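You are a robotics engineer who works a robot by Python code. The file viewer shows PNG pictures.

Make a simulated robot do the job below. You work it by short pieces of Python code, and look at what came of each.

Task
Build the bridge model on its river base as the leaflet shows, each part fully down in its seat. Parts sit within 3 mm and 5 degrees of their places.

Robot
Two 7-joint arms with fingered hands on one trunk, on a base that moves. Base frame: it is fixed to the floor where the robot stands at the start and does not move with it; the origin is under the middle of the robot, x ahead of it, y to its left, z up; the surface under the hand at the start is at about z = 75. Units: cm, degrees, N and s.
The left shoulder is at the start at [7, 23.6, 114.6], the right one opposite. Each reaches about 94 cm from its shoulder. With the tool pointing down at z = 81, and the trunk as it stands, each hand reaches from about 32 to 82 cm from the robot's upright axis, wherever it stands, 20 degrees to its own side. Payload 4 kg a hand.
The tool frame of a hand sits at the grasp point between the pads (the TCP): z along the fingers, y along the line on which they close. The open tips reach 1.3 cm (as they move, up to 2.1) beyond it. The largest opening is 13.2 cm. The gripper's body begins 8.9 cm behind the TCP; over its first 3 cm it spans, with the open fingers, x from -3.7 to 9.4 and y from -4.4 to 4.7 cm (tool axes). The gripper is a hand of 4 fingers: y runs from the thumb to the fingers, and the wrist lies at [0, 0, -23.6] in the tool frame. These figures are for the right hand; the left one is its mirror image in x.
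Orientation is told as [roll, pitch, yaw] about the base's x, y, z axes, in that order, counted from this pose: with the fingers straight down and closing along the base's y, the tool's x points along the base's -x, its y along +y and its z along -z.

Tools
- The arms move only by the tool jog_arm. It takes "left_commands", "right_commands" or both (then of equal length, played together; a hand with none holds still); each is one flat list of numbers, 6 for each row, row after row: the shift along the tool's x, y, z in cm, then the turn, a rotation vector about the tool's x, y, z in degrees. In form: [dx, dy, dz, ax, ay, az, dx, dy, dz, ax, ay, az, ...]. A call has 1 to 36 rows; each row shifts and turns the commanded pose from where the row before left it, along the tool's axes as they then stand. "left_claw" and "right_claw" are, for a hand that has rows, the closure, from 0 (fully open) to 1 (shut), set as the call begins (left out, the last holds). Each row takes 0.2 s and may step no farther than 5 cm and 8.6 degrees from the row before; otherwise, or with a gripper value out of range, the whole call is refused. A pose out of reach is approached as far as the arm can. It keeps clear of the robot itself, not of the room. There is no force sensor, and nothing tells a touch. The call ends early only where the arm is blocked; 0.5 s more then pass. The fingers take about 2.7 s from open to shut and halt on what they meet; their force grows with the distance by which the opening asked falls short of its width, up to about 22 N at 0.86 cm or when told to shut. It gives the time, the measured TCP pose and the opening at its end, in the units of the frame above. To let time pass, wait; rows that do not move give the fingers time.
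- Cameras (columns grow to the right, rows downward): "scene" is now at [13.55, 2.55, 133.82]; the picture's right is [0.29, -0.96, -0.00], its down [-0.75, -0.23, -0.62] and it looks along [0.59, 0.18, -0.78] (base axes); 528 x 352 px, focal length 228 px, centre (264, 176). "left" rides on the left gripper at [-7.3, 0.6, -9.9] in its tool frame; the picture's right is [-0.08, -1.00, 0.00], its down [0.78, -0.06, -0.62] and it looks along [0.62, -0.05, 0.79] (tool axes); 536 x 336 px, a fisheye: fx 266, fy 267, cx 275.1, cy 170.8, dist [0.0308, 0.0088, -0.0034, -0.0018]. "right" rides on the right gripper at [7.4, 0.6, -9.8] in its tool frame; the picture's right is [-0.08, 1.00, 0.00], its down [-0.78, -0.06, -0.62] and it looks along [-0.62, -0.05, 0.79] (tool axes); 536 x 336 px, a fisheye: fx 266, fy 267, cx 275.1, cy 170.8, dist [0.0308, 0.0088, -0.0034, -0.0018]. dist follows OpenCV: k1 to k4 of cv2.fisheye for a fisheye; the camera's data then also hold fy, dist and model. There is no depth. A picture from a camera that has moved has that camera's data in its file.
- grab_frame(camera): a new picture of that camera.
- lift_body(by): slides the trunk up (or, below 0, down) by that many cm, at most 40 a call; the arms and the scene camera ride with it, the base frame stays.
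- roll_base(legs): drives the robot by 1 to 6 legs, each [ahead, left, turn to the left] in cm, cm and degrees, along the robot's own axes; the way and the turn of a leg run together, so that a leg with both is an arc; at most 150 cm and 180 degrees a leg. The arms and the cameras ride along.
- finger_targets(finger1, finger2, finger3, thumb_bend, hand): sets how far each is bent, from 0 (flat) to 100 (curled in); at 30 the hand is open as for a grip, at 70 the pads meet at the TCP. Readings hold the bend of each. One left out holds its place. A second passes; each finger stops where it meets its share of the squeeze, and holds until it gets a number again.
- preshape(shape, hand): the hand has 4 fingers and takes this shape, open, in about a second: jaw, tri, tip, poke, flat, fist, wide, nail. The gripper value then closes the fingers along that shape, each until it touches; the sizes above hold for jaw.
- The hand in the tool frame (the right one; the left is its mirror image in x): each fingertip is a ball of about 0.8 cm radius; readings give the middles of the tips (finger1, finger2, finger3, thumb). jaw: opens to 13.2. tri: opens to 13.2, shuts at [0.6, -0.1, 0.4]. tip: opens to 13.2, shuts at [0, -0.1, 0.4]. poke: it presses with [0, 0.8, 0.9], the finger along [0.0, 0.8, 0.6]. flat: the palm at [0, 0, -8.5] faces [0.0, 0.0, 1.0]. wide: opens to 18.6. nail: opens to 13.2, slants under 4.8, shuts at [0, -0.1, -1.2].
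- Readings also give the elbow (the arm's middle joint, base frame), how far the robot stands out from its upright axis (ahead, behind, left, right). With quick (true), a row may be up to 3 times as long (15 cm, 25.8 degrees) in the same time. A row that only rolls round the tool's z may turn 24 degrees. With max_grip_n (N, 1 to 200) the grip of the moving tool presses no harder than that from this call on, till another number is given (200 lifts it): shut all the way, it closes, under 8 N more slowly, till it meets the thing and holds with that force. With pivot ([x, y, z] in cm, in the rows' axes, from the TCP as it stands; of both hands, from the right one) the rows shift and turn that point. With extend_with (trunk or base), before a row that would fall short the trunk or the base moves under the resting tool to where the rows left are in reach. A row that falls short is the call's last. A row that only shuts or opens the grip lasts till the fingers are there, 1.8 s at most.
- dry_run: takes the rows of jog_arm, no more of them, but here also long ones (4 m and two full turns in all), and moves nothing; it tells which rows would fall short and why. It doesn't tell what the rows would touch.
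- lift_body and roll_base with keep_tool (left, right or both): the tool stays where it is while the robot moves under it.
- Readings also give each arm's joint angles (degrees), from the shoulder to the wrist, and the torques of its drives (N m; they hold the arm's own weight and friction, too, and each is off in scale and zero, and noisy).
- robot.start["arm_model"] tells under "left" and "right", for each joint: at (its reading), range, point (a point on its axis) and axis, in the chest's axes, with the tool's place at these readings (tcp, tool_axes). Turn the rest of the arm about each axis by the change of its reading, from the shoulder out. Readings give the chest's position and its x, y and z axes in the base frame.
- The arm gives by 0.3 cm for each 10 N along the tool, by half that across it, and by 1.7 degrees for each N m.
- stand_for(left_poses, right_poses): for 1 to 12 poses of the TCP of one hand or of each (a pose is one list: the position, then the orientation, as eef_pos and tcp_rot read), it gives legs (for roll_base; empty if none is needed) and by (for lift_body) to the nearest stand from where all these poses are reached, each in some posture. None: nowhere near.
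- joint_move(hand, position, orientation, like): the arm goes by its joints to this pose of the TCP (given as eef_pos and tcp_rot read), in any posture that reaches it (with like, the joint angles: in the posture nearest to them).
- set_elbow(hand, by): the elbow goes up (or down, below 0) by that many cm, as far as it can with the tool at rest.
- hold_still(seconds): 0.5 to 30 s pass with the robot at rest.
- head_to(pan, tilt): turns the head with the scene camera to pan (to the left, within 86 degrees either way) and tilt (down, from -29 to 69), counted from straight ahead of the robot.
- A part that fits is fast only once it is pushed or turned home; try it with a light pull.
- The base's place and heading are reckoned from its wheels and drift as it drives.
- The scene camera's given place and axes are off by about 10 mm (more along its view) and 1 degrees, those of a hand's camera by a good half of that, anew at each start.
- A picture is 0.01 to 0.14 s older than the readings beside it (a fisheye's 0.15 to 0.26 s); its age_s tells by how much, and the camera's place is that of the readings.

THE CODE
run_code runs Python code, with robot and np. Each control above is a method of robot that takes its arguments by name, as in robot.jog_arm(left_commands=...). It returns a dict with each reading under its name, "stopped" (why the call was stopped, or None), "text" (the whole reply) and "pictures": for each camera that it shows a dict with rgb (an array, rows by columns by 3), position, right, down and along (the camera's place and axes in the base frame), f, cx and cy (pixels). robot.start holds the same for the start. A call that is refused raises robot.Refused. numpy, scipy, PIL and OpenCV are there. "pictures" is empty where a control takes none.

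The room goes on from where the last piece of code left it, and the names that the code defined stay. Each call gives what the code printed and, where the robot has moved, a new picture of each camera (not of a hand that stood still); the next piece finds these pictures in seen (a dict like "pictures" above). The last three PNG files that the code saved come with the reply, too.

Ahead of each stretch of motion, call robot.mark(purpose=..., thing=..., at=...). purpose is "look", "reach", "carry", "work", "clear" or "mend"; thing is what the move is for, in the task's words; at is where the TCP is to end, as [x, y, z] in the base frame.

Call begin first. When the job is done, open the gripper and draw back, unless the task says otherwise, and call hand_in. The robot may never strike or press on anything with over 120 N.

Request:
begin()

```text
The code runs in /workdir/runs/start0.
clock: 0.0
left_eef_pos: [40.7, 26.29, 99.17]
left_tcp_rot: [0.0, 0.0, 0.0]
left_width: 13.19
left_shape: jaw
left_bend: [30.0, 30.0, 30.0, 30.0]
left_fingertips: [[-2.31, 7.4, 0.5], [0.01, 7.45, 0.41], [2.31, 7.38, 0.55], [0.03, -7.56, 0.44]]
left_joint angles: [-16.9, 142.6, 28.2, 130.5, -53.5, 36.0, -105.6]
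left_joint torques: [11.7, 6.66, 4.9, -5.28, -0.03, -0.05, -0.01]
left_elbow: [17.91, 43.17, 140.89]
right_eef_pos: [54.33, -13.1, 101.43]
right_tcp_rot: [0.0, 0.1, 0.0]
right_width: 13.2
right_shape: jaw
right_bend: [30.0, 30.0, 30.0, 30.0]
right_fingertips: [[2.3, 7.36, 0.53], [0.0, 7.44, 0.5], [-2.27, 7.4, 0.44], [-0.03, -7.52, 0.43]]
right_joint angles: [125.7, 23.7, -110.7, 92.6, -83.7, 31.9, 64.8]
right_joint torques: [21.39, -0.03, 7.96, -3.15, -0.37, 0.2, 0.24]
right_elbow: [34.36, -34.81, 132.66]
trunk travel left (down, up): [-62.5, 31.5]
robot x, y, heading: [0.03, 0.05, -0.2]
stands out: [59.6, 28.8, 51.6, 42.5]
chest position: [0.32, 0.04, 114.59]
chest axes: [[1.0, 0.0, -0.0032], [0.0, 1.0, -0.0005], [0.0032, 0.0005, 1.0]]
head pan, tilt: [17.0, 51.5]
at 0 s; pictures: scene, right, left
```

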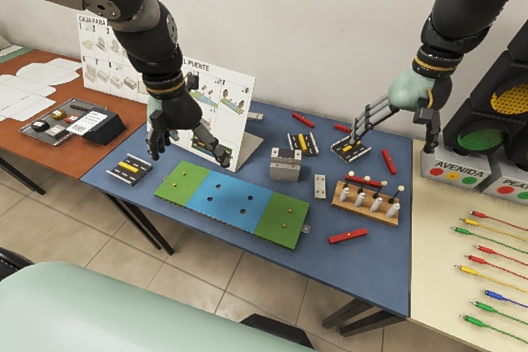

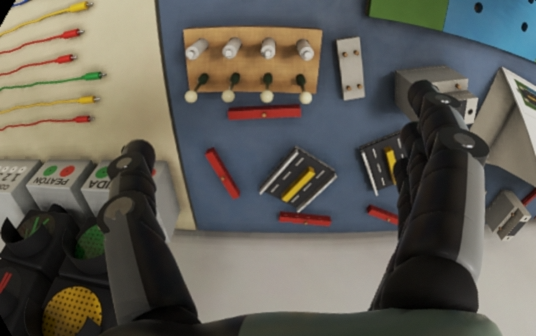

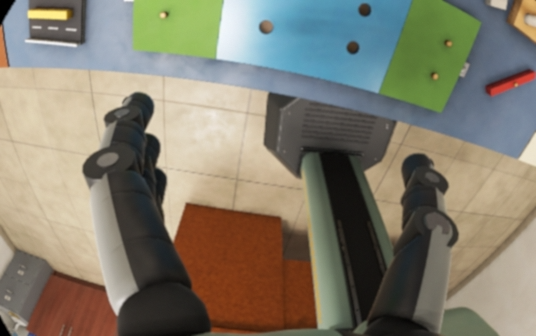

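```python
import numpy as np, cv2
from PIL import Image
print(robot.start.keys())
P=robot.start['pictures']
for k,v in P.items():
    print(k,{a:(b if a!='rgb' else b.shape) for a,b in v.items()})
def save(img,name,scale=3,box=None):
    if box is not None:
        img=img[box[1]:box[3],box[0]:box[2]]
    im=cv2.resize(img,None,fx=scale,fy=scale,interpolation=cv2.INTER_CUBIC)
    Image.fromarray(im).save(name)
save(P['scene']['rgb'],'s0.png',4,(60,0,450,280))
save(P['right']['rgb'],'r0.png',3)
save(P['left']['rgb'],'l0.png',3)
print(robot.start['arm_model'])
```

```text
dict_keys(['stopped', 'text', 'clock', 'left_eef_pos', 'left_tcp_rot', 'left_width', 'left_shape', 'left_bend', 'left_fingertips', 'left_joint angles', 'left_joint torques', 'left_elbow', 'right_eef_pos', 'right_tcp_rot', 'right_width', 'right_shape', 'right_bend', 'right_fingertips', 'right_joint angles', 'right_joint torques', 'right_elbow', 'trunk travel left (down, up)', 'robot x, y, heading', 'stands out', 'chest position', 'chest axes', 'head pan, tilt', 'pictures', 'arm_model'])
scene {'position': array([ 13.55,   2.55, 133.82]), 'right': array([ 2.923e-01, -9.563e-01, -4.000e-04]), 'down': array([-0.7504, -0.2291, -0.62  ]), 'along': array([ 0.5928,  0.1815, -0.7846]), 'f': 227.9, 'cx': 264.0, 'cy': 176.0, 'age_s': 0.045, 'rgb': (352, 528, 3)}
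right {'position': array([ 46.88, -12.6 , 111.46]), 'right': array([ 7.890e-02,  9.969e-01, -3.000e-04]), 'down': array([ 0.7858, -0.0621,  0.6154]), 'along': array([ 0.6135, -0.0487, -0.7882]), 'f': 266.0, 'cx': 275.1, 'cy': 170.8, 'fy': 267.0, 'dist': array([ 0.0308,  0.0088, -0.0034, -0.0018]), 'model': 'fisheye', 'age_s': 0.214, 'rgb': (336, 536, 3)}
left {'position': array([ 48.13,  27.05, 109.17]), 'right': array([ 7.76e-02, -9.97e-01, -4.00e-04]), 'down': array([-0.785 , -0.0614,  0.6164]), 'along': array([-0.6145, -0.0475, -0.7874]), 'f': 266.0, 'cx': 275.1, 'cy': 170.8, 'fy': 267.0, 'dist': array([ 0.0308,  0.0088, -0.0034, -0.0018]), 'model': 'fisheye', 'age_s': 0.195, 'rgb': (336, 536, 3)}
{'left': {'at': [-16.95, 142.64, 28.23, 130.5, -53.48, 36.0, -105.57], 'range': [[-66.0, 170.0], [-23.0, 147.0], [-147.0, 147.0], [2.0, 144.0], [-84.0, 84.0], [-115.0, 115.0], [-172.0, 172.0]], 'point': [[6.63, 16.16, 0.06], [6.63, 23.49, 0.06], [9.02, 29.81, 8.0], [17.51, 43.37, 26.57], [35.51, 25.01, 15.02], [39.99, 26.26, 8.69], [40.02, 26.26, 3.19]], 'axis': [[0.0, -1.0, -0.0005], [0.9575, 0.0002, -0.2885], [-0.2293, -0.6064, -0.7614], [0.2986, 0.7007, -0.648], [-0.776, -0.217, -0.5923], [-0.2688, 0.9632, -0.0008], [-0.0056, -0.0008, 1.0]], 'slides': [False, False, False, False, False, False, False], 'tcp': [40.12, 26.27, -14.94], 'tool_axes': [[-1.0, -0.0004, -0.0056], [-0.0004, 1.0, 0.0008], [0.0056, 0.0008, -1.0]]}, 'right': {'at': [125.69, 23.65, -110.71, 92.6, -83.7, 31.94, 64.78], 'range': [[-66.0, 170.0], [-23.0, 147.0], [-147.0, 147.0], [2.0, 144.0], [-84.0, 84.0], [-115.0, 115.0], [-172.0, 172.0]], 'point': [[6.63, -16.29, 0.04], [6.63, -23.61, 0.04], [14.37, -27.8, 5.63], [34.02, -34.87, 18.47], [49.79, -11.51, 17.61], [53.58, -13.28, 10.97], [53.61, -13.28, 5.47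]], 'axis': [[0.0, -1.0, -0.0005], [0.586, 0.0004, -0.8103], [0.7422, -0.4015, 0.5366], [-0.4332, 0.3235, 0.8413], [0.7647, -0.3622, 0.533], [0.4267, 0.9044, 0.0025], [0.0054, 0.0002, -1.0]], 'slides': [False, False, False, False, False, False, False], 'tcp': [53.71, -13.28, -12.67], 'tool_axes': [[-1.0, 0.0006, -0.0054], [0.0006, 1.0, 0.0002], [0.0054, 0.0002, -1.0]]}}
at 0 s; pictures: s0.png, r0.png, l0.png
```

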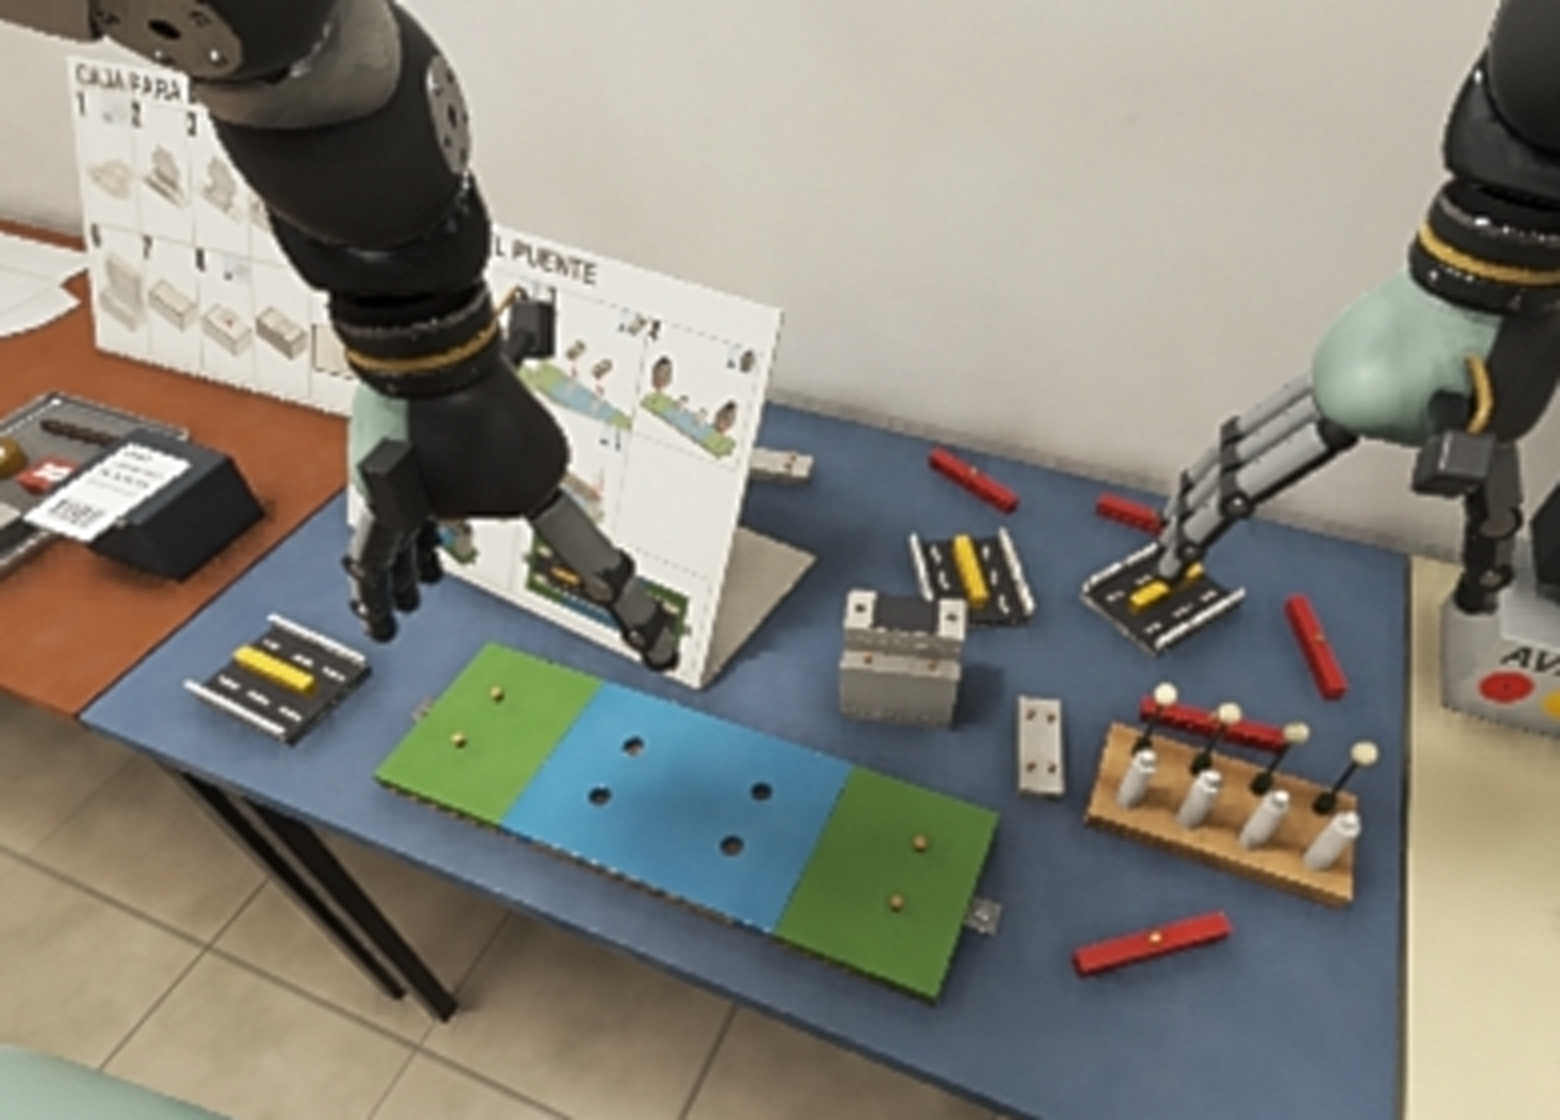

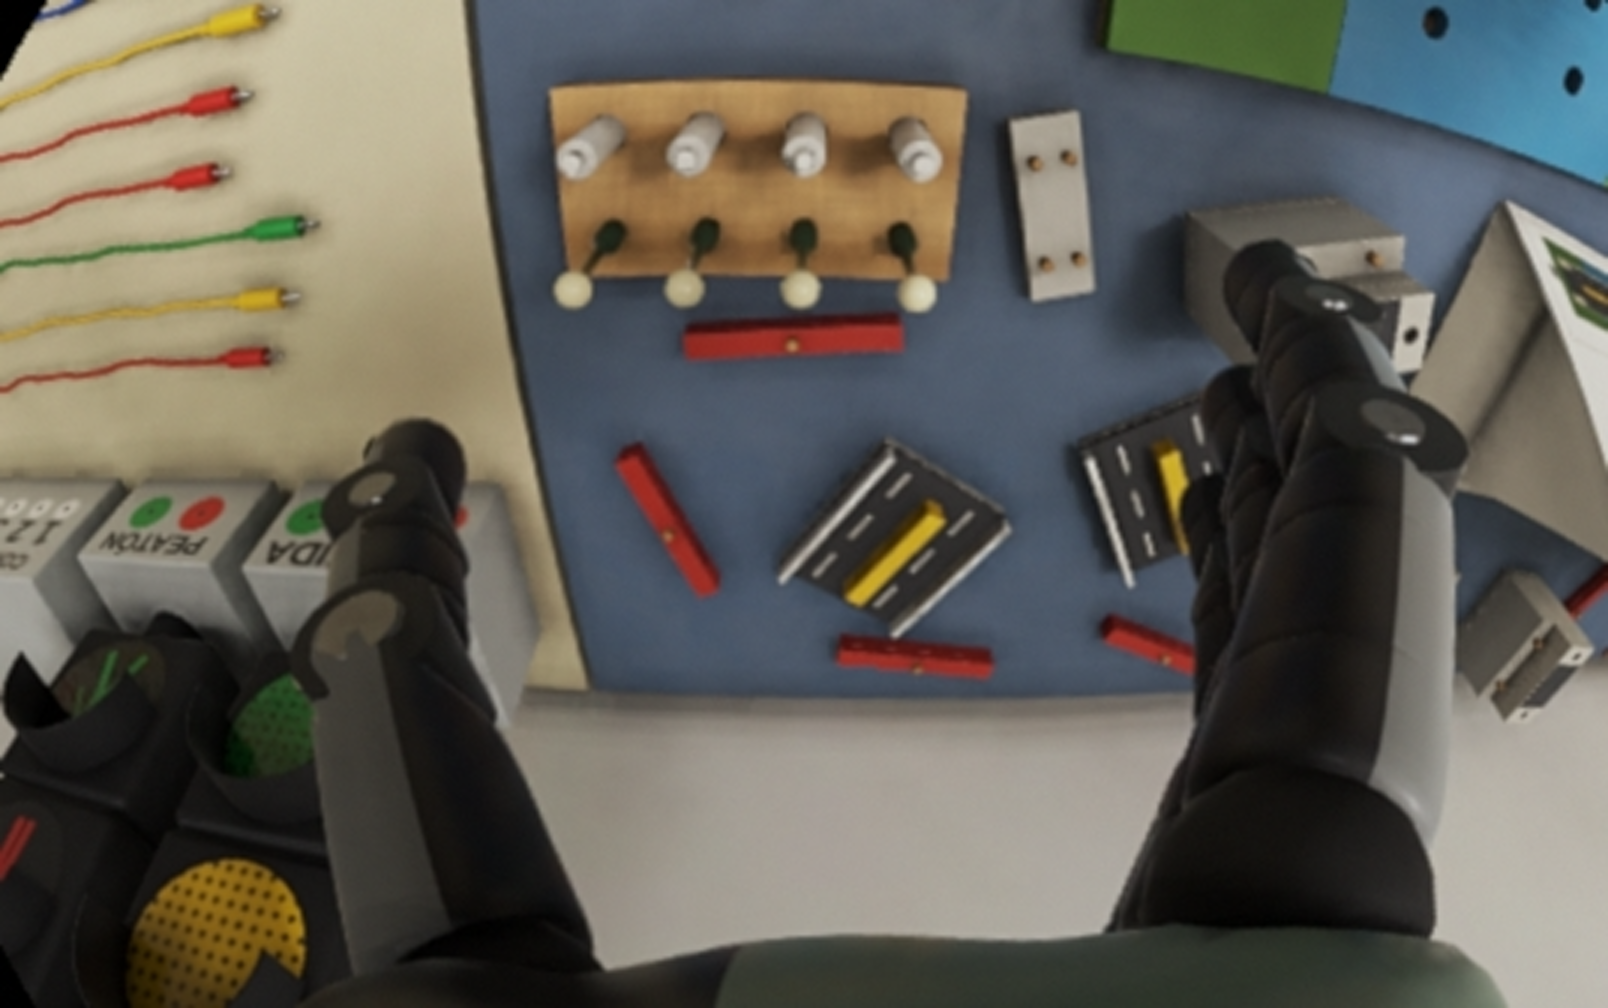

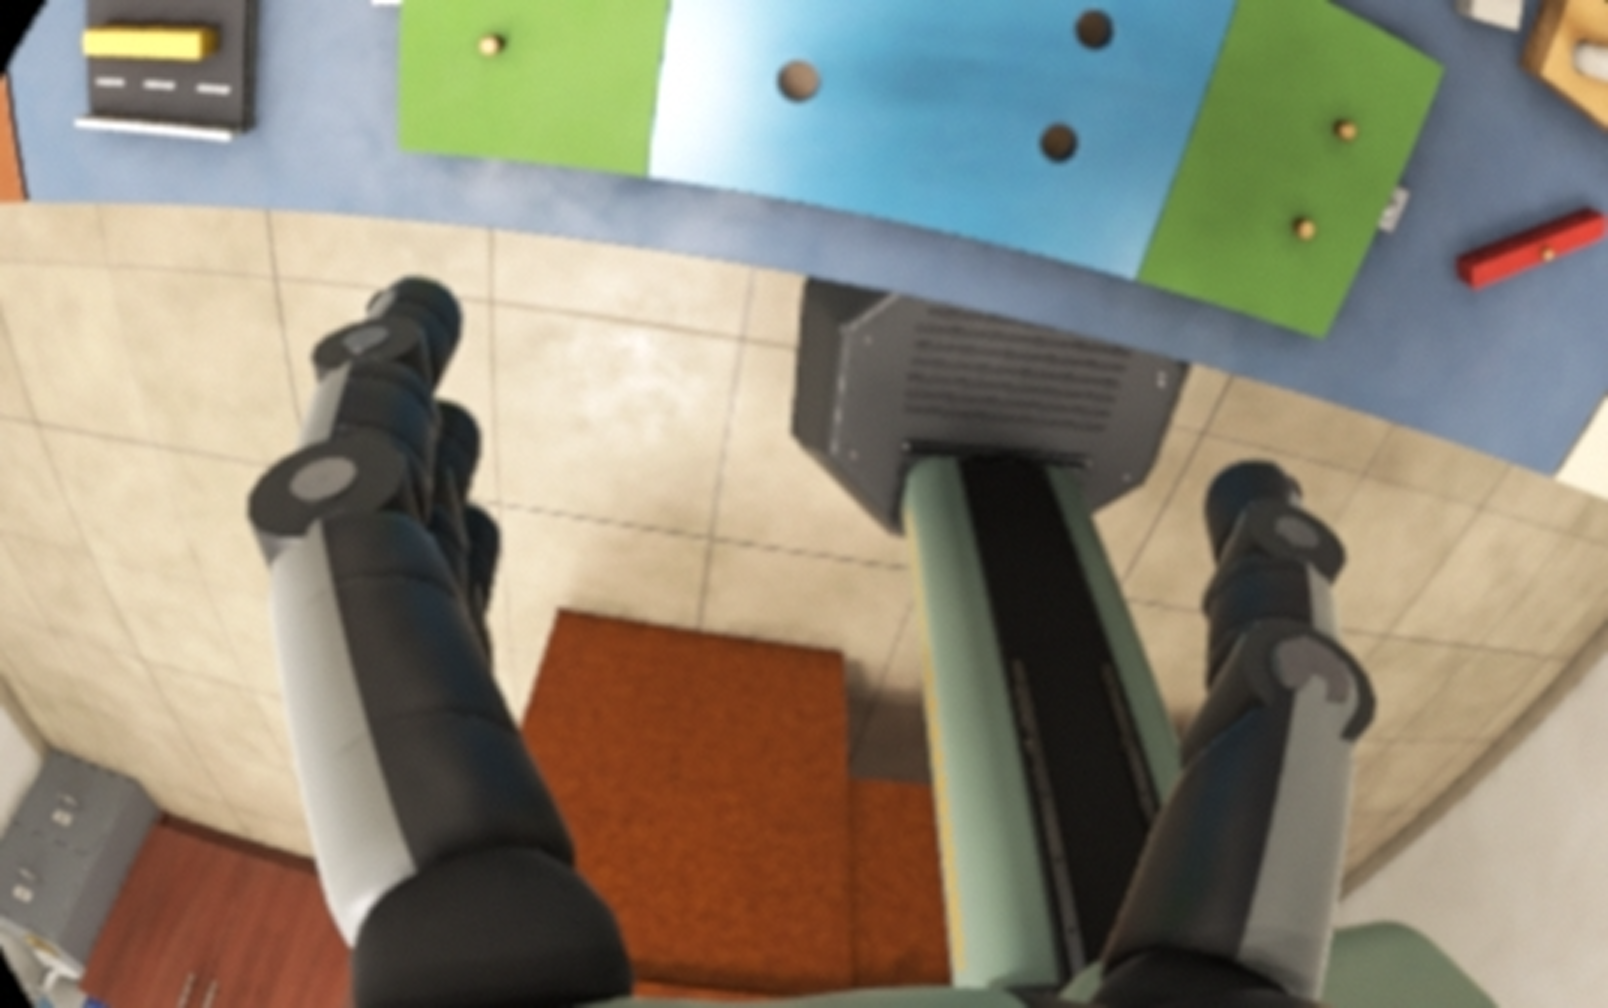

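```python
import time
from scipy.spatial.transform import Rotation as Rot
def ray(c,u,v):
    x=(u-c['cx'])/c['f']; y=(v-c['cy'])/c.get('fy',c['f'])
    if c.get('model')=='fisheye':
        k=c['dist']; td=np.hypot(x,y); t=td
        for _ in range(20):
            t=td/(1+k[0]*t**2+k[1]*t**4+k[2]*t**6+k[3]*t**8)
        s=np.sin(t)/max(td,1e-9); d=np.array([x*s,y*s,np.cos(t)])
    else:
        d=np.array([x,y,1.]); d/=np.linalg.norm(d)
    R=np.array([c['right'],c['down'],c['along']]).T
    return R@d
def onz(c,u,v,z):
    d=ray(c,u,v); p=np.array(c['position']); return p+d*(z-p[2])/d[2]
def proj(c,X):
    X=np.atleast_2d(np.array(X,float))
    R=np.array([c['right'],c['down'],c['along']])
    q=(X-np.array(c['position']))@R.T
    if c.get('model')=='fisheye':
        k=c['dist']; r=np.hypot(q[:,0],q[:,1]); t=np.arctan2(r,q[:,2])
        td=t*(1+k[0]*t**2+k[1]*t**4+k[2]*t**6+k[3]*t**8)
        s=td/np.maximum(r,1e-9); x=q[:,0]*s; y=q[:,1]*s
    else:
        x=q[:,0]/q[:,2]; y=q[:,1]/q[:,2]
    return np.stack([c['cx']+c['f']*x,c['cy']+c.get('fy',c['f'])*y],1)
def tri(obs):
    A=np.zeros((3,3));b=np.zeros(3)
    for c,u,v in obs:
        d=ray(c,u,v);M=np.eye(3)-np.outer(d,d);A+=M;b+=M@np.array(c['position'])
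    X=np.linalg.solve(A,b)
    return X,[np.round(proj(c,X)[0]-[u,v],2) for c,u,v in obs]
def topdown(c,z,xr,yr,res=20):
    # picture: up = +x, left = +y
    xs=np.arange(xr[1],xr[0],-1/res); ys=np.arange(yr[1],yr[0],-1/res)
    Y,X=np.meshgrid(ys,xs)
    uv=proj(c,np.stack([X.ravel(),Y.ravel(),np.full(X.size,z)],1)).reshape(X.shape+(2,)).astype(np.float32)
    im=cv2.remap(c['rgb'],uv[...,0],uv[...,1],cv2.INTER_CUBIC)
    return im
def grid(im,xr,yr,res=20,step=5):
    im=im.copy()
    for x in np.arange(np.ceil(xr[0]/step)*step,xr[1],step):
        r=int(round((xr[1]-x)*res)); cv2.line(im,(0,r),(12,r),(255,255,0),1); cv2.putText(im,'%g'%x,(14,r+4),0,0.45,(255,255,0),1)
        for y in np.arange(np.ceil(yr[0]/step)*step,yr[1],step):
            cc=int(round((yr[1]-y)*res)); cv2.drawMarker(im,(cc,r),(255,0,255),cv2.MARKER_CROSS,6,1)
    for y in np.arange(np.ceil(yr[0]/step)*step,yr[1],step):
        cc=int(round((yr[1]-y)*res)); cv2.putText(im,'%g'%y,(cc-8,14),0,0.45,(255,255,0),1)
    return im
S0=P['scene'];R0=P['right'];L0=P['left']
xr=(25,85);yr=(-30,60)
for n,c in (('ts',S0),('tr',R0)):
    Image.fromarray(grid(topdown(c,75,xr,yr,16),xr,yr,16)).save(n+'.png')
f=lambda u,v:((u+.5)/4-.5+60,(v+.5)/4-.5)
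g=lambda u,v:((u+.5)/3-.5,(v+.5)/3-.5)
print('peg', tri([(S0,*f(896,903)),(L0,*g(1304,229))]))
print('peg', tri([(S0,*f(920,843)),(L0,*g(1346,130))]))
print('peg', tri([(S0,*f(460,740)),(L0,*g(490,45))]))
print('hole', tri([(S0,*f(732,845)),(L0,*g(1058,142))]))
print('hole', tri([(S0,*f(761,791)),(L0,*g(1094,29)),(R0,*g(1435,22))]))
print('lamp', tri([(S0,*f(1165,693)),(R0,*g(917,293))]))
print('lamp', tri([(S0,*f(1364,753)),(R0,*g(573,289))]))
print('rail', tri([(S0,*f(1318,637)),(R0,*g(668,537))]))
print('leaf corner',tri([(S0,*f(700,688)),(R0,*g(1505,203))]))
```

```text
peg (array([41.18948983,  5.54927657, 78.07549927]), [array([ 0.03, -0.04]), array([-0.06,  0.07])])
peg (array([45.96674564,  5.05114754, 78.26979804]), [array([-0.02,  0.01]), array([0.07, 0.01])])
peg (array([45.13234857, 40.47263421, 77.21791593]), [array([1.45, 0.18]), array([-3.17,  1.61])])
hole (array([42.56427318, 17.5576934 , 77.44746218]), [array([ 0.6 , -0.27]), array([-1.3 ,  0.75])])
hole (array([47.39612478, 16.74165493, 76.61618026]), [array([1.79, 1.63]), array([-1.71, -0.43]), array([3.49, 2.18])])
lamp (array([58.74905844, -9.5405619 , 84.08339287]), [array([1.94, 2.01]), array([5.8 , 3.64])])
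lamp (array([ 56.20066909, -21.61450618,  86.04611863]), [array([2.32, 0.42]), array([ 4.98, -0.24])])
rail (array([ 73.13383344, -22.3316972 ,  79.25348511]), [array([2.52, 1.09]), array([4.95, 1.04])])
leaf corner (array([56.77957026, 25.96118813, 74.48191936]), [array([0.37, 1.35]), array([1.52, 2.24])])
at 0 s; pictures: ts.png, tr.png
```

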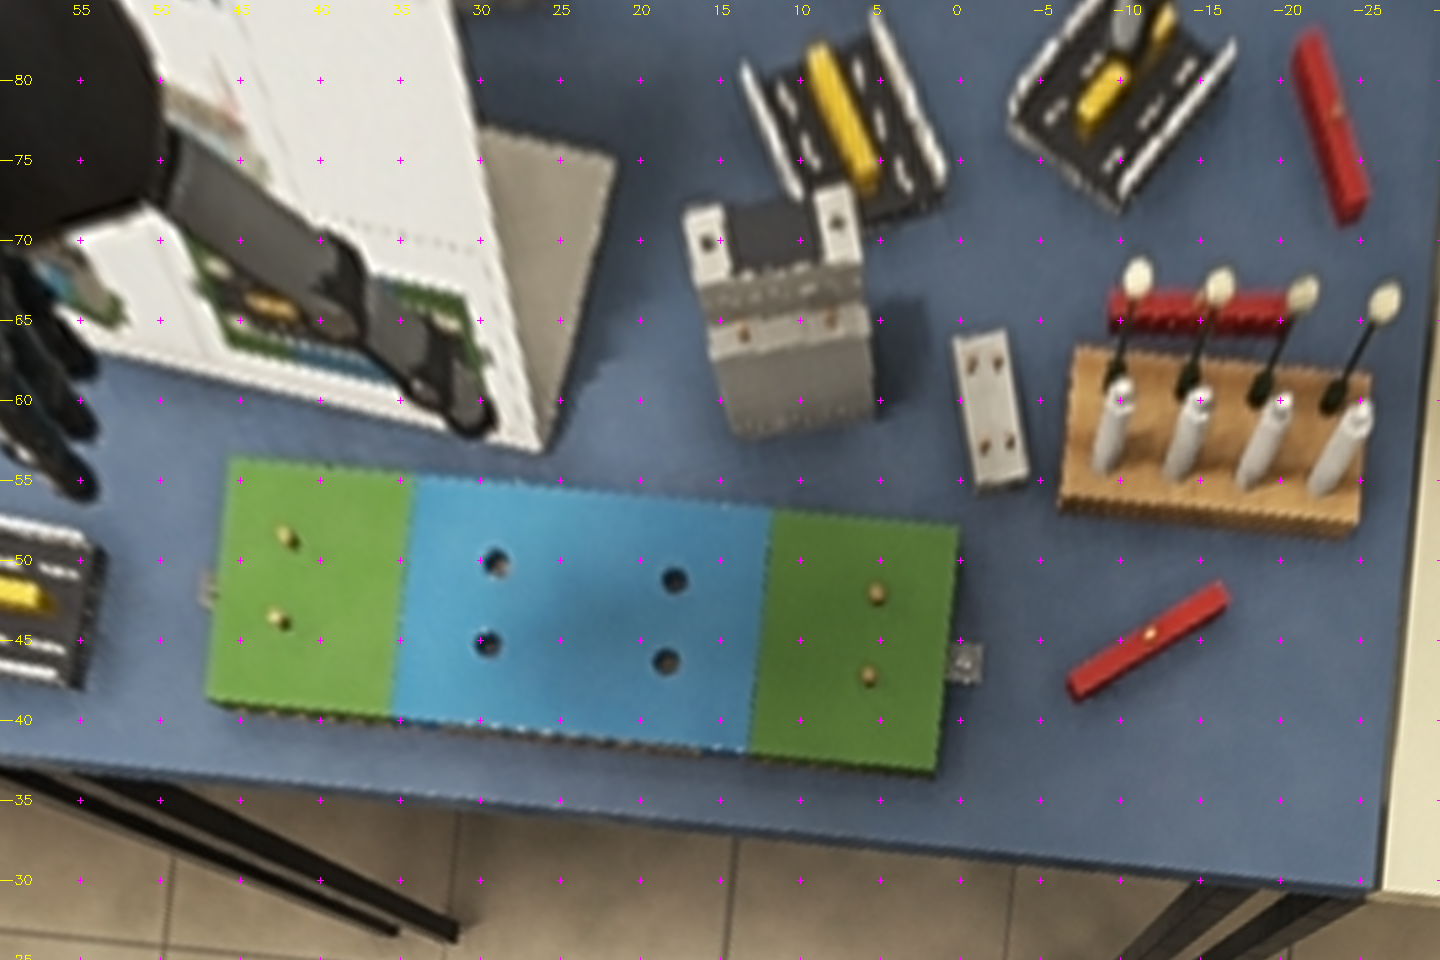

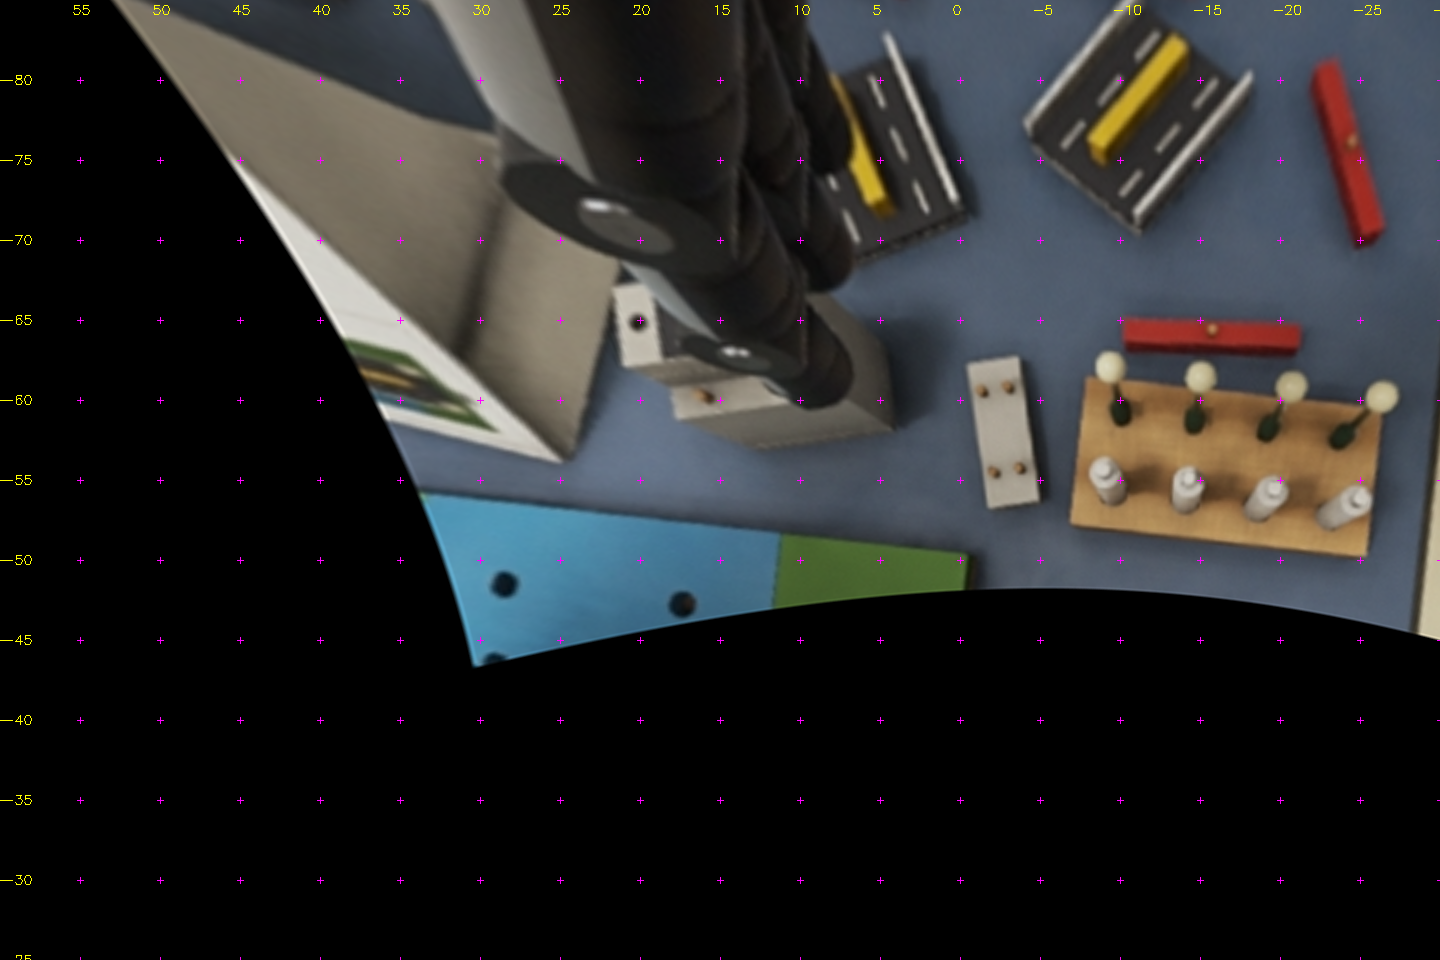

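```python
RZ0=np.diag([-1.,1,-1])
def rpy2R(r): return Rot.from_euler('xyz',r,degrees=True).as_matrix()@RZ0
def R2rpy(R): return Rot.from_matrix(R@RZ0).as_euler('xyz',degrees=True)
def Rz(a): return Rot.from_euler('z',a,degrees=True).as_matrix()
def Rax(ax,a):
    ax=np.array(ax,float); return Rot.from_rotvec(ax/np.linalg.norm(ax)*np.radians(a)).as_matrix()
def Ryaw(y): return rpy2R([0,0,y])
def plane(c,a,b):
    n=np.cross(ray(c,*a),ray(c,*b)); n/=np.linalg.norm(n); return n,n@np.array(c['position'])
n2,d2=plane(R0,g(1505,203),g(1608,420))
d=ray(S0,*f(782,310)); t=(d2-n2@S0['position'])/(n2@d); print('top right',S0['position']+t*d)
d=ray(S0,*f(700,688)); t=(d2-n2@S0['position'])/(n2@d); print('bot right',S0['position']+t*d)
print('abut2',onz(R0,*g(1465,640),75),onz(R0,*g(1510,570),75),'rail',onz(R0,*g(1590,590),76),'cap',onz(S0,*f(785,463),76))
print('table',onz(S0,*f(80,718),75),onz(S0,*f(1408,555),75),onz(R0,*g(590,690),75))
state={'last':robot.start}
CMD={h:(np.array(robot.start[h+'_eef_pos']),rpy2R(robot.start[h+'_tcp_rot'])) for h in('left','right')}
def meas(h,r=None):
    r=r or state['last']; return np.array(r[h+'_eef_pos']),rpy2R(r[h+'_tcp_rot'])
def mkpath(start,wps,vmax=4.0,wmax=8.0,blend=3.0,ease=True,nmin=1):
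    """start (p,R); wps list of (p,R); returns list of poses, smooth along corners"""
    pts=[start]+[(np.array(p,float),R) for p,R in wps]
    dense=[pts[0]]
    for (p0,Ra),(p1,Rb) in zip(pts[:-1],pts[1:]):
        rv=Rot.from_matrix(Ra.T@Rb).as_rotvec()
        c=max(np.linalg.norm(p1-p0)/vmax,np.degrees(np.linalg.norm(rv))/wmax)
        n=max(1,int(np.ceil(c*20)))
        for i in range(1,n+1):
            dense.append((p0+(p1-p0)*i/n,Ra@Rot.from_rotvec(rv*i/n).as_matrix()))
    Pp=np.array([d[0] for d in dense]); N=len(dense)
    if blend>0 and len(wps)>1:
        w=int(blend/vmax*20); Q=Pp.copy()
        for i in range(N):
            k=min(w,i,N-1-i); Q[i]=Pp[i-k:i+k+1].mean(0)
        Pp=Q
    total=(N-1)/20
    if ease and total>1.5:
        n=max(int(np.ceil(total+1.2)),nmin)
        v=np.ones(n); v[0]=0.5; v[-1]=0.3
        if n>3: v[-2]=0.7
        while v.sum()<total: v=np.insert(v,1,1.)
    else: v=np.ones(max(nmin,int(np.ceil(total-1e-6))))
    s=np.cumsum(v)/v.sum()*(N-1)
    out=[]
    for x in s:
        i=min(int(x),N-2); a=x-i
        rv=Rot.from_matrix(dense[i][1].T@dense[i+1][1]).as_rotvec()
        out.append((Pp[i]*(1-a)+Pp[i+1]*a,dense[i][1]@Rot.from_rotvec(rv*a).as_matrix()))
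    return out
def torows(start,poses):
    p,R=start; rows=[]
    for q,Rq in poses:
        rows+=list(R.T@(q-p))+list(np.degrees(Rot.from_matrix(R.T@Rq).as_rotvec())); p,R=q,Rq
    return [round(float(x),4) for x in rows]
Rl=Rz(-8)@Rax([0,1,0],-28)@Ryaw(180)
print(R2rpy(Rl), Rl@np.array([.62,-.05,.79]), np.array([53,42,95])+Rl@np.array([-7.3,.6,-9.9]))
ps=mkpath(CMD['left'],[([45,35,99],Rax([0,1,0],-10)@Ryaw(86)),([53,42,95],Rl)])
print(len(ps))
r=robot.dry_run(left_commands=torows(CMD['left'],ps)); print(r['text'])
```

```text
top right [ 69.65593518  22.22996681 101.92515763]
bot right [57.15383726 26.219611   74.6653219 ]
abut2 [93.35270935 38.98021944 75.        ] [85.37296931 39.79477075 75.        ] rail [88.32534457 51.84411636 76.        ] cap [86.51804567 28.3537034  76.        ]
table [39.22397521 73.18505312 75.        ] [ 91.63424904 -31.93459281  75.        ] [ 90.2911454  -33.51518258  75.        ]
[-1.27222187e-14  2.80000000e+01  1.72000000e+02] [ 0.91633177 -0.07829065 -0.40645623] [ 41.93116934  42.94972616 100.31403876]
24
every row is in reach
left fingertips at the last pose, as now bent (base frame): [[50.1, 35.0, 93.7], [52.2, 34.7, 94.8], [54.2, 34.4, 95.9], [54.2, 49.5, 94.9]]
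at 0 s; pictures: scene
```

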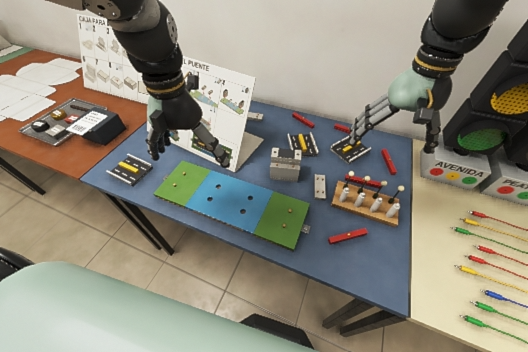

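```python
LOG=[]
def jog(h,poses,claw=None,**kw):
    assert len(poses)<=36,len(poses)
    a={h+'_commands':torows(CMD[h],poses)}
    if claw is not None: a[h+'_claw']=float(claw)
    r=robot.jog_arm(**a,**kw); state['last']=r
    CMD[h]=poses[-1]
    p,R=meas(h,r)
    e=np.degrees(Rot.from_matrix(R@CMD[h][1].T).as_rotvec())
    print(h,'t=%.1f'%r['clock'],'pos',p,'rot',r[h+'_tcp_rot'],'err',np.round(p-CMD[h][0],2),np.round(e,1),'w',r[h+'_width'],'stopped',r['stopped'])
    if r['stopped']: print(r['text'])
    for k,c in r['pictures'].items():
        c=dict(c); c['name']=k; c['t']=r['clock']; c['state']={a:b for a,b in r.items() if a not in('pictures','text')}; LOG.append(c)
    return r
def go(h,wps,claw=None,vmax=4.0,wmax=8.0,blend=3.0,ease=True,nmin=1,**kw):
    return jog(h,mkpath(CMD[h],wps,vmax,wmax,blend,ease,nmin),claw,**kw)
def dry(h,wps,start=None,**k):
    r=robot.dry_run(**{h+'_commands':torows(CMD[h],mkpath(CMD[h],wps,vmax=8,wmax=16,**k))}); print(r['text']); return r
def snap(k):
    r=robot.grab_frame(camera=k); c=dict(r['pictures'][k]); c['name']=k; c['state']={a:b for a,b in state['last'].items() if a not in('pictures','text')}; c['t']=state['last']['clock']; LOG.append(c); return c
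Rl=Rz(-16)@Rax([0,1,0],-24)@Ryaw(180)
robot.mark(purpose='look',thing='leaflet',at=[53.5,42.5,94.5])
r=go('left',[([46,35,98],Rax([0,1,0],-10)@Ryaw(82)),([53.5,42.5,94.5],Rl)])
print(r['text'])
L1=snap('left'); S1=snap('scene')
save(L1['rgb'],'l.png',3)
```

```text
left t=5.6 pos [53.46 42.59 94.67] rot [0.2, 23.9, 163.9] err [-0.04  0.09  0.17] [-0.1  0.1 -0.2] w 13.19 stopped None
clock: 5.6
left_eef_pos: [53.46, 42.59, 94.67]
left_tcp_rot: [0.2, 23.9, 163.9]
left_width: 13.19
left_shape: jaw
left_bend: [30.0, 30.0, 30.0, 30.0]
left_fingertips: [[-2.31, 7.4, 0.5], [0.01, 7.45, 0.41], [2.31, 7.38, 0.55], [0.03, -7.56, 0.44]]
left_joint angles: [-22.0, 108.6, 24.8, 112.7, -61.2, 9.2, 20.1]
left_joint torques: [12.51, 14.3, 8.4, -1.89, 0.77, -0.26, 0.1]
left_elbow: [14.0, 55.83, 124.78]
right_eef_pos: [54.34, -13.13, 101.48]
right_tcp_rot: [0.0, 0.1, 0.0]
right_width: 13.2
right_shape: jaw
right_bend: [30.0, 30.0, 30.0, 30.0]
right_fingertips: [[2.3, 7.36, 0.53], [0.0, 7.44, 0.5], [-2.27, 7.4, 0.44], [-0.03, -7.52, 0.43]]
right_joint angles: [125.7, 23.6, -110.7, 92.4, -83.8, 32.0, 64.7]
right_joint torques: [21.04, -0.98, 8.08, -2.74, -0.46, 0.2, 0.15]
right_elbow: [34.13, -34.94, 132.88]
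left joints allow a turn about the tool's z of: [200.0, -150.0]
trunk travel left (down, up): [-62.5, 31.5]
robot x, y, heading: [0.03, 0.05, -0.2]
stands out: [59.7, 28.8, 64.2, 42.3]
chest position: [0.34, 0.09, 114.66]
chest axes: [[1.0, 0.0, -0.0032], [0.0, 1.0, -0.0013], [0.0032, 0.0013, 1.0]]
head pan, tilt: [17.0, 51.5]
at 6 s; pictures: scene, left, l.png
```

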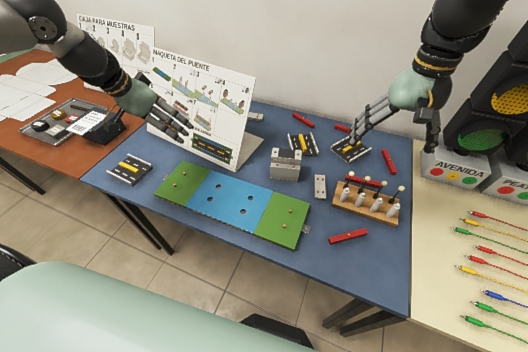

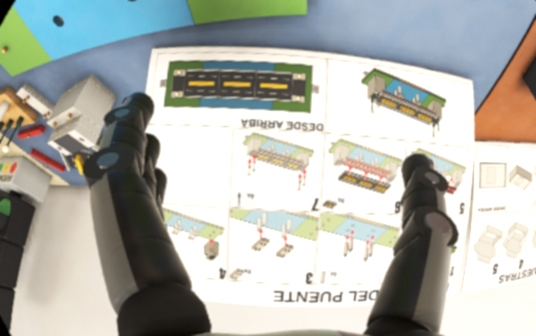

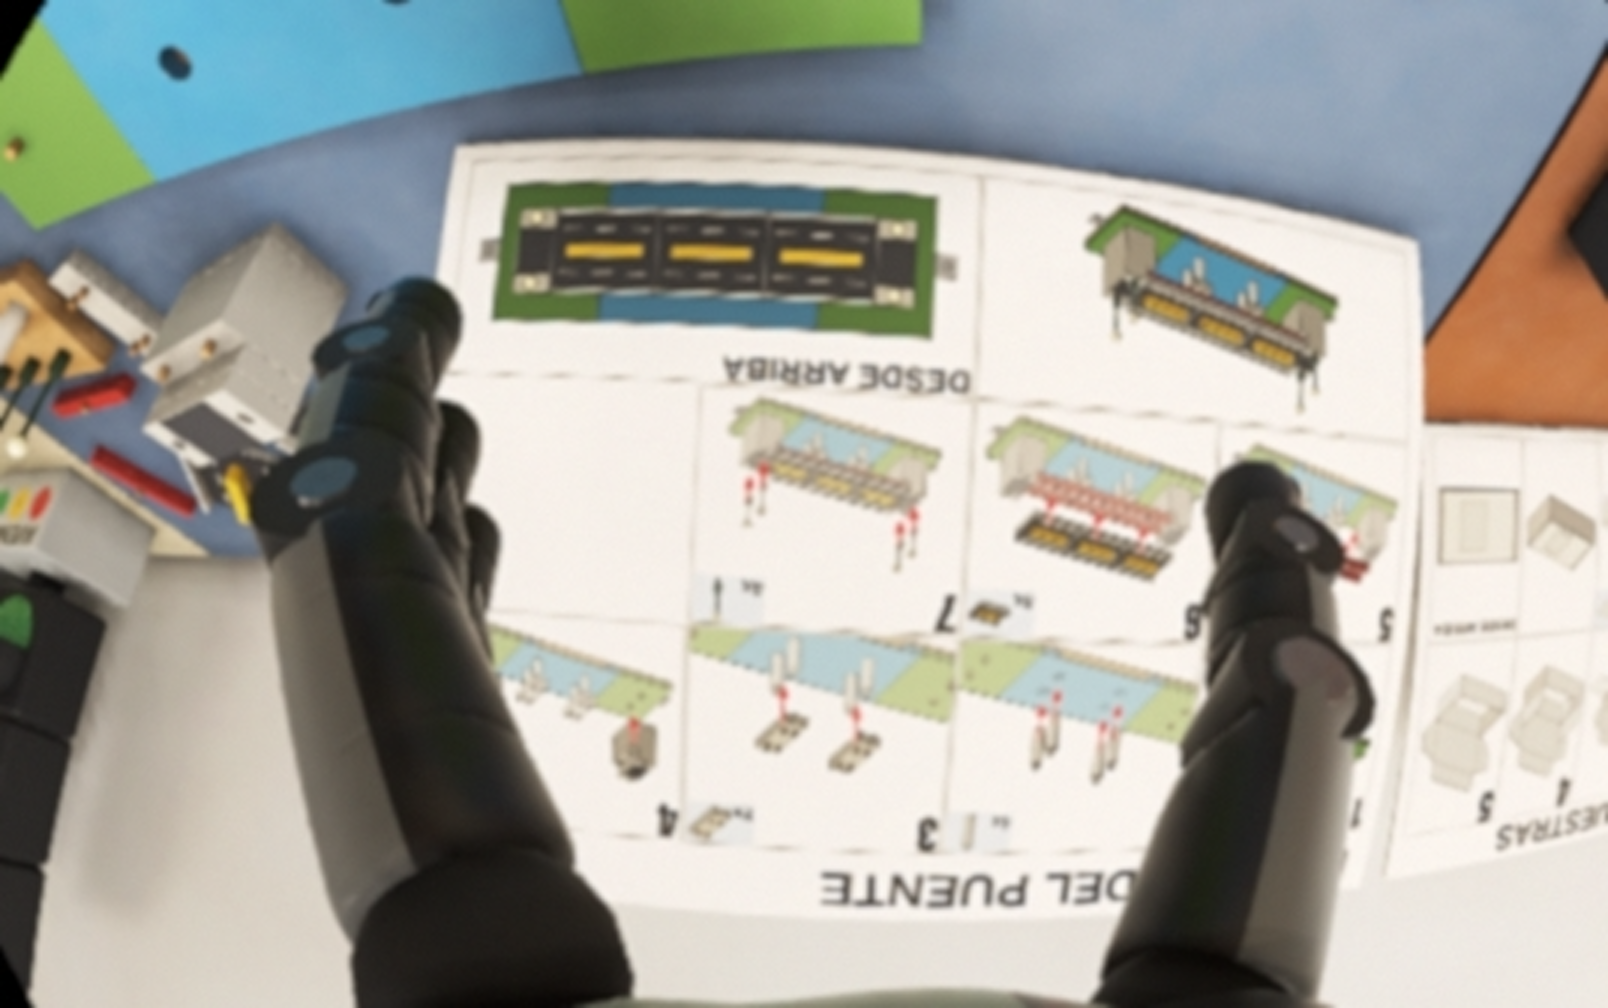

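```python
def planeview(c,O,ex,ey,W,H,res):
    a=np.arange(0,W,1/res);b=np.arange(0,H,1/res);A,B=np.meshgrid(a,b)
    X=O+A.ravel()[:,None]*ex+B.ravel()[:,None]*ey
    uv=proj(c,X).reshape(A.shape+(2,)).astype(np.float32)
    return cv2.remap(c['rgb'],uv[...,0],uv[...,1],cv2.INTER_LANCZOS4)
br=onz(L1,*g(457,146),75.1); bl=onz(L1,*g(1417,243),75.1); print(br,bl,np.linalg.norm(br-bl))
ex=(br-bl)/np.linalg.norm(br-bl); back=np.cross([0,0,1],ex); up=back*np.sin(np.radians(25))+np.array([0,0,1])*np.cos(np.radians(25))
O=bl+up*31-ex*1
Image.fromarray(planeview(L1,O,ex,-up,38,32,42)).save('a.png')
save(S1['rgb'],'b.png',10,(135,40,275,180))
```

```text
[57.03726783 26.03198155 75.1       ] [67.99885204 66.70956124 75.1       ] 42.128634183125115
at 6 s; pictures: a.png, b.png
```

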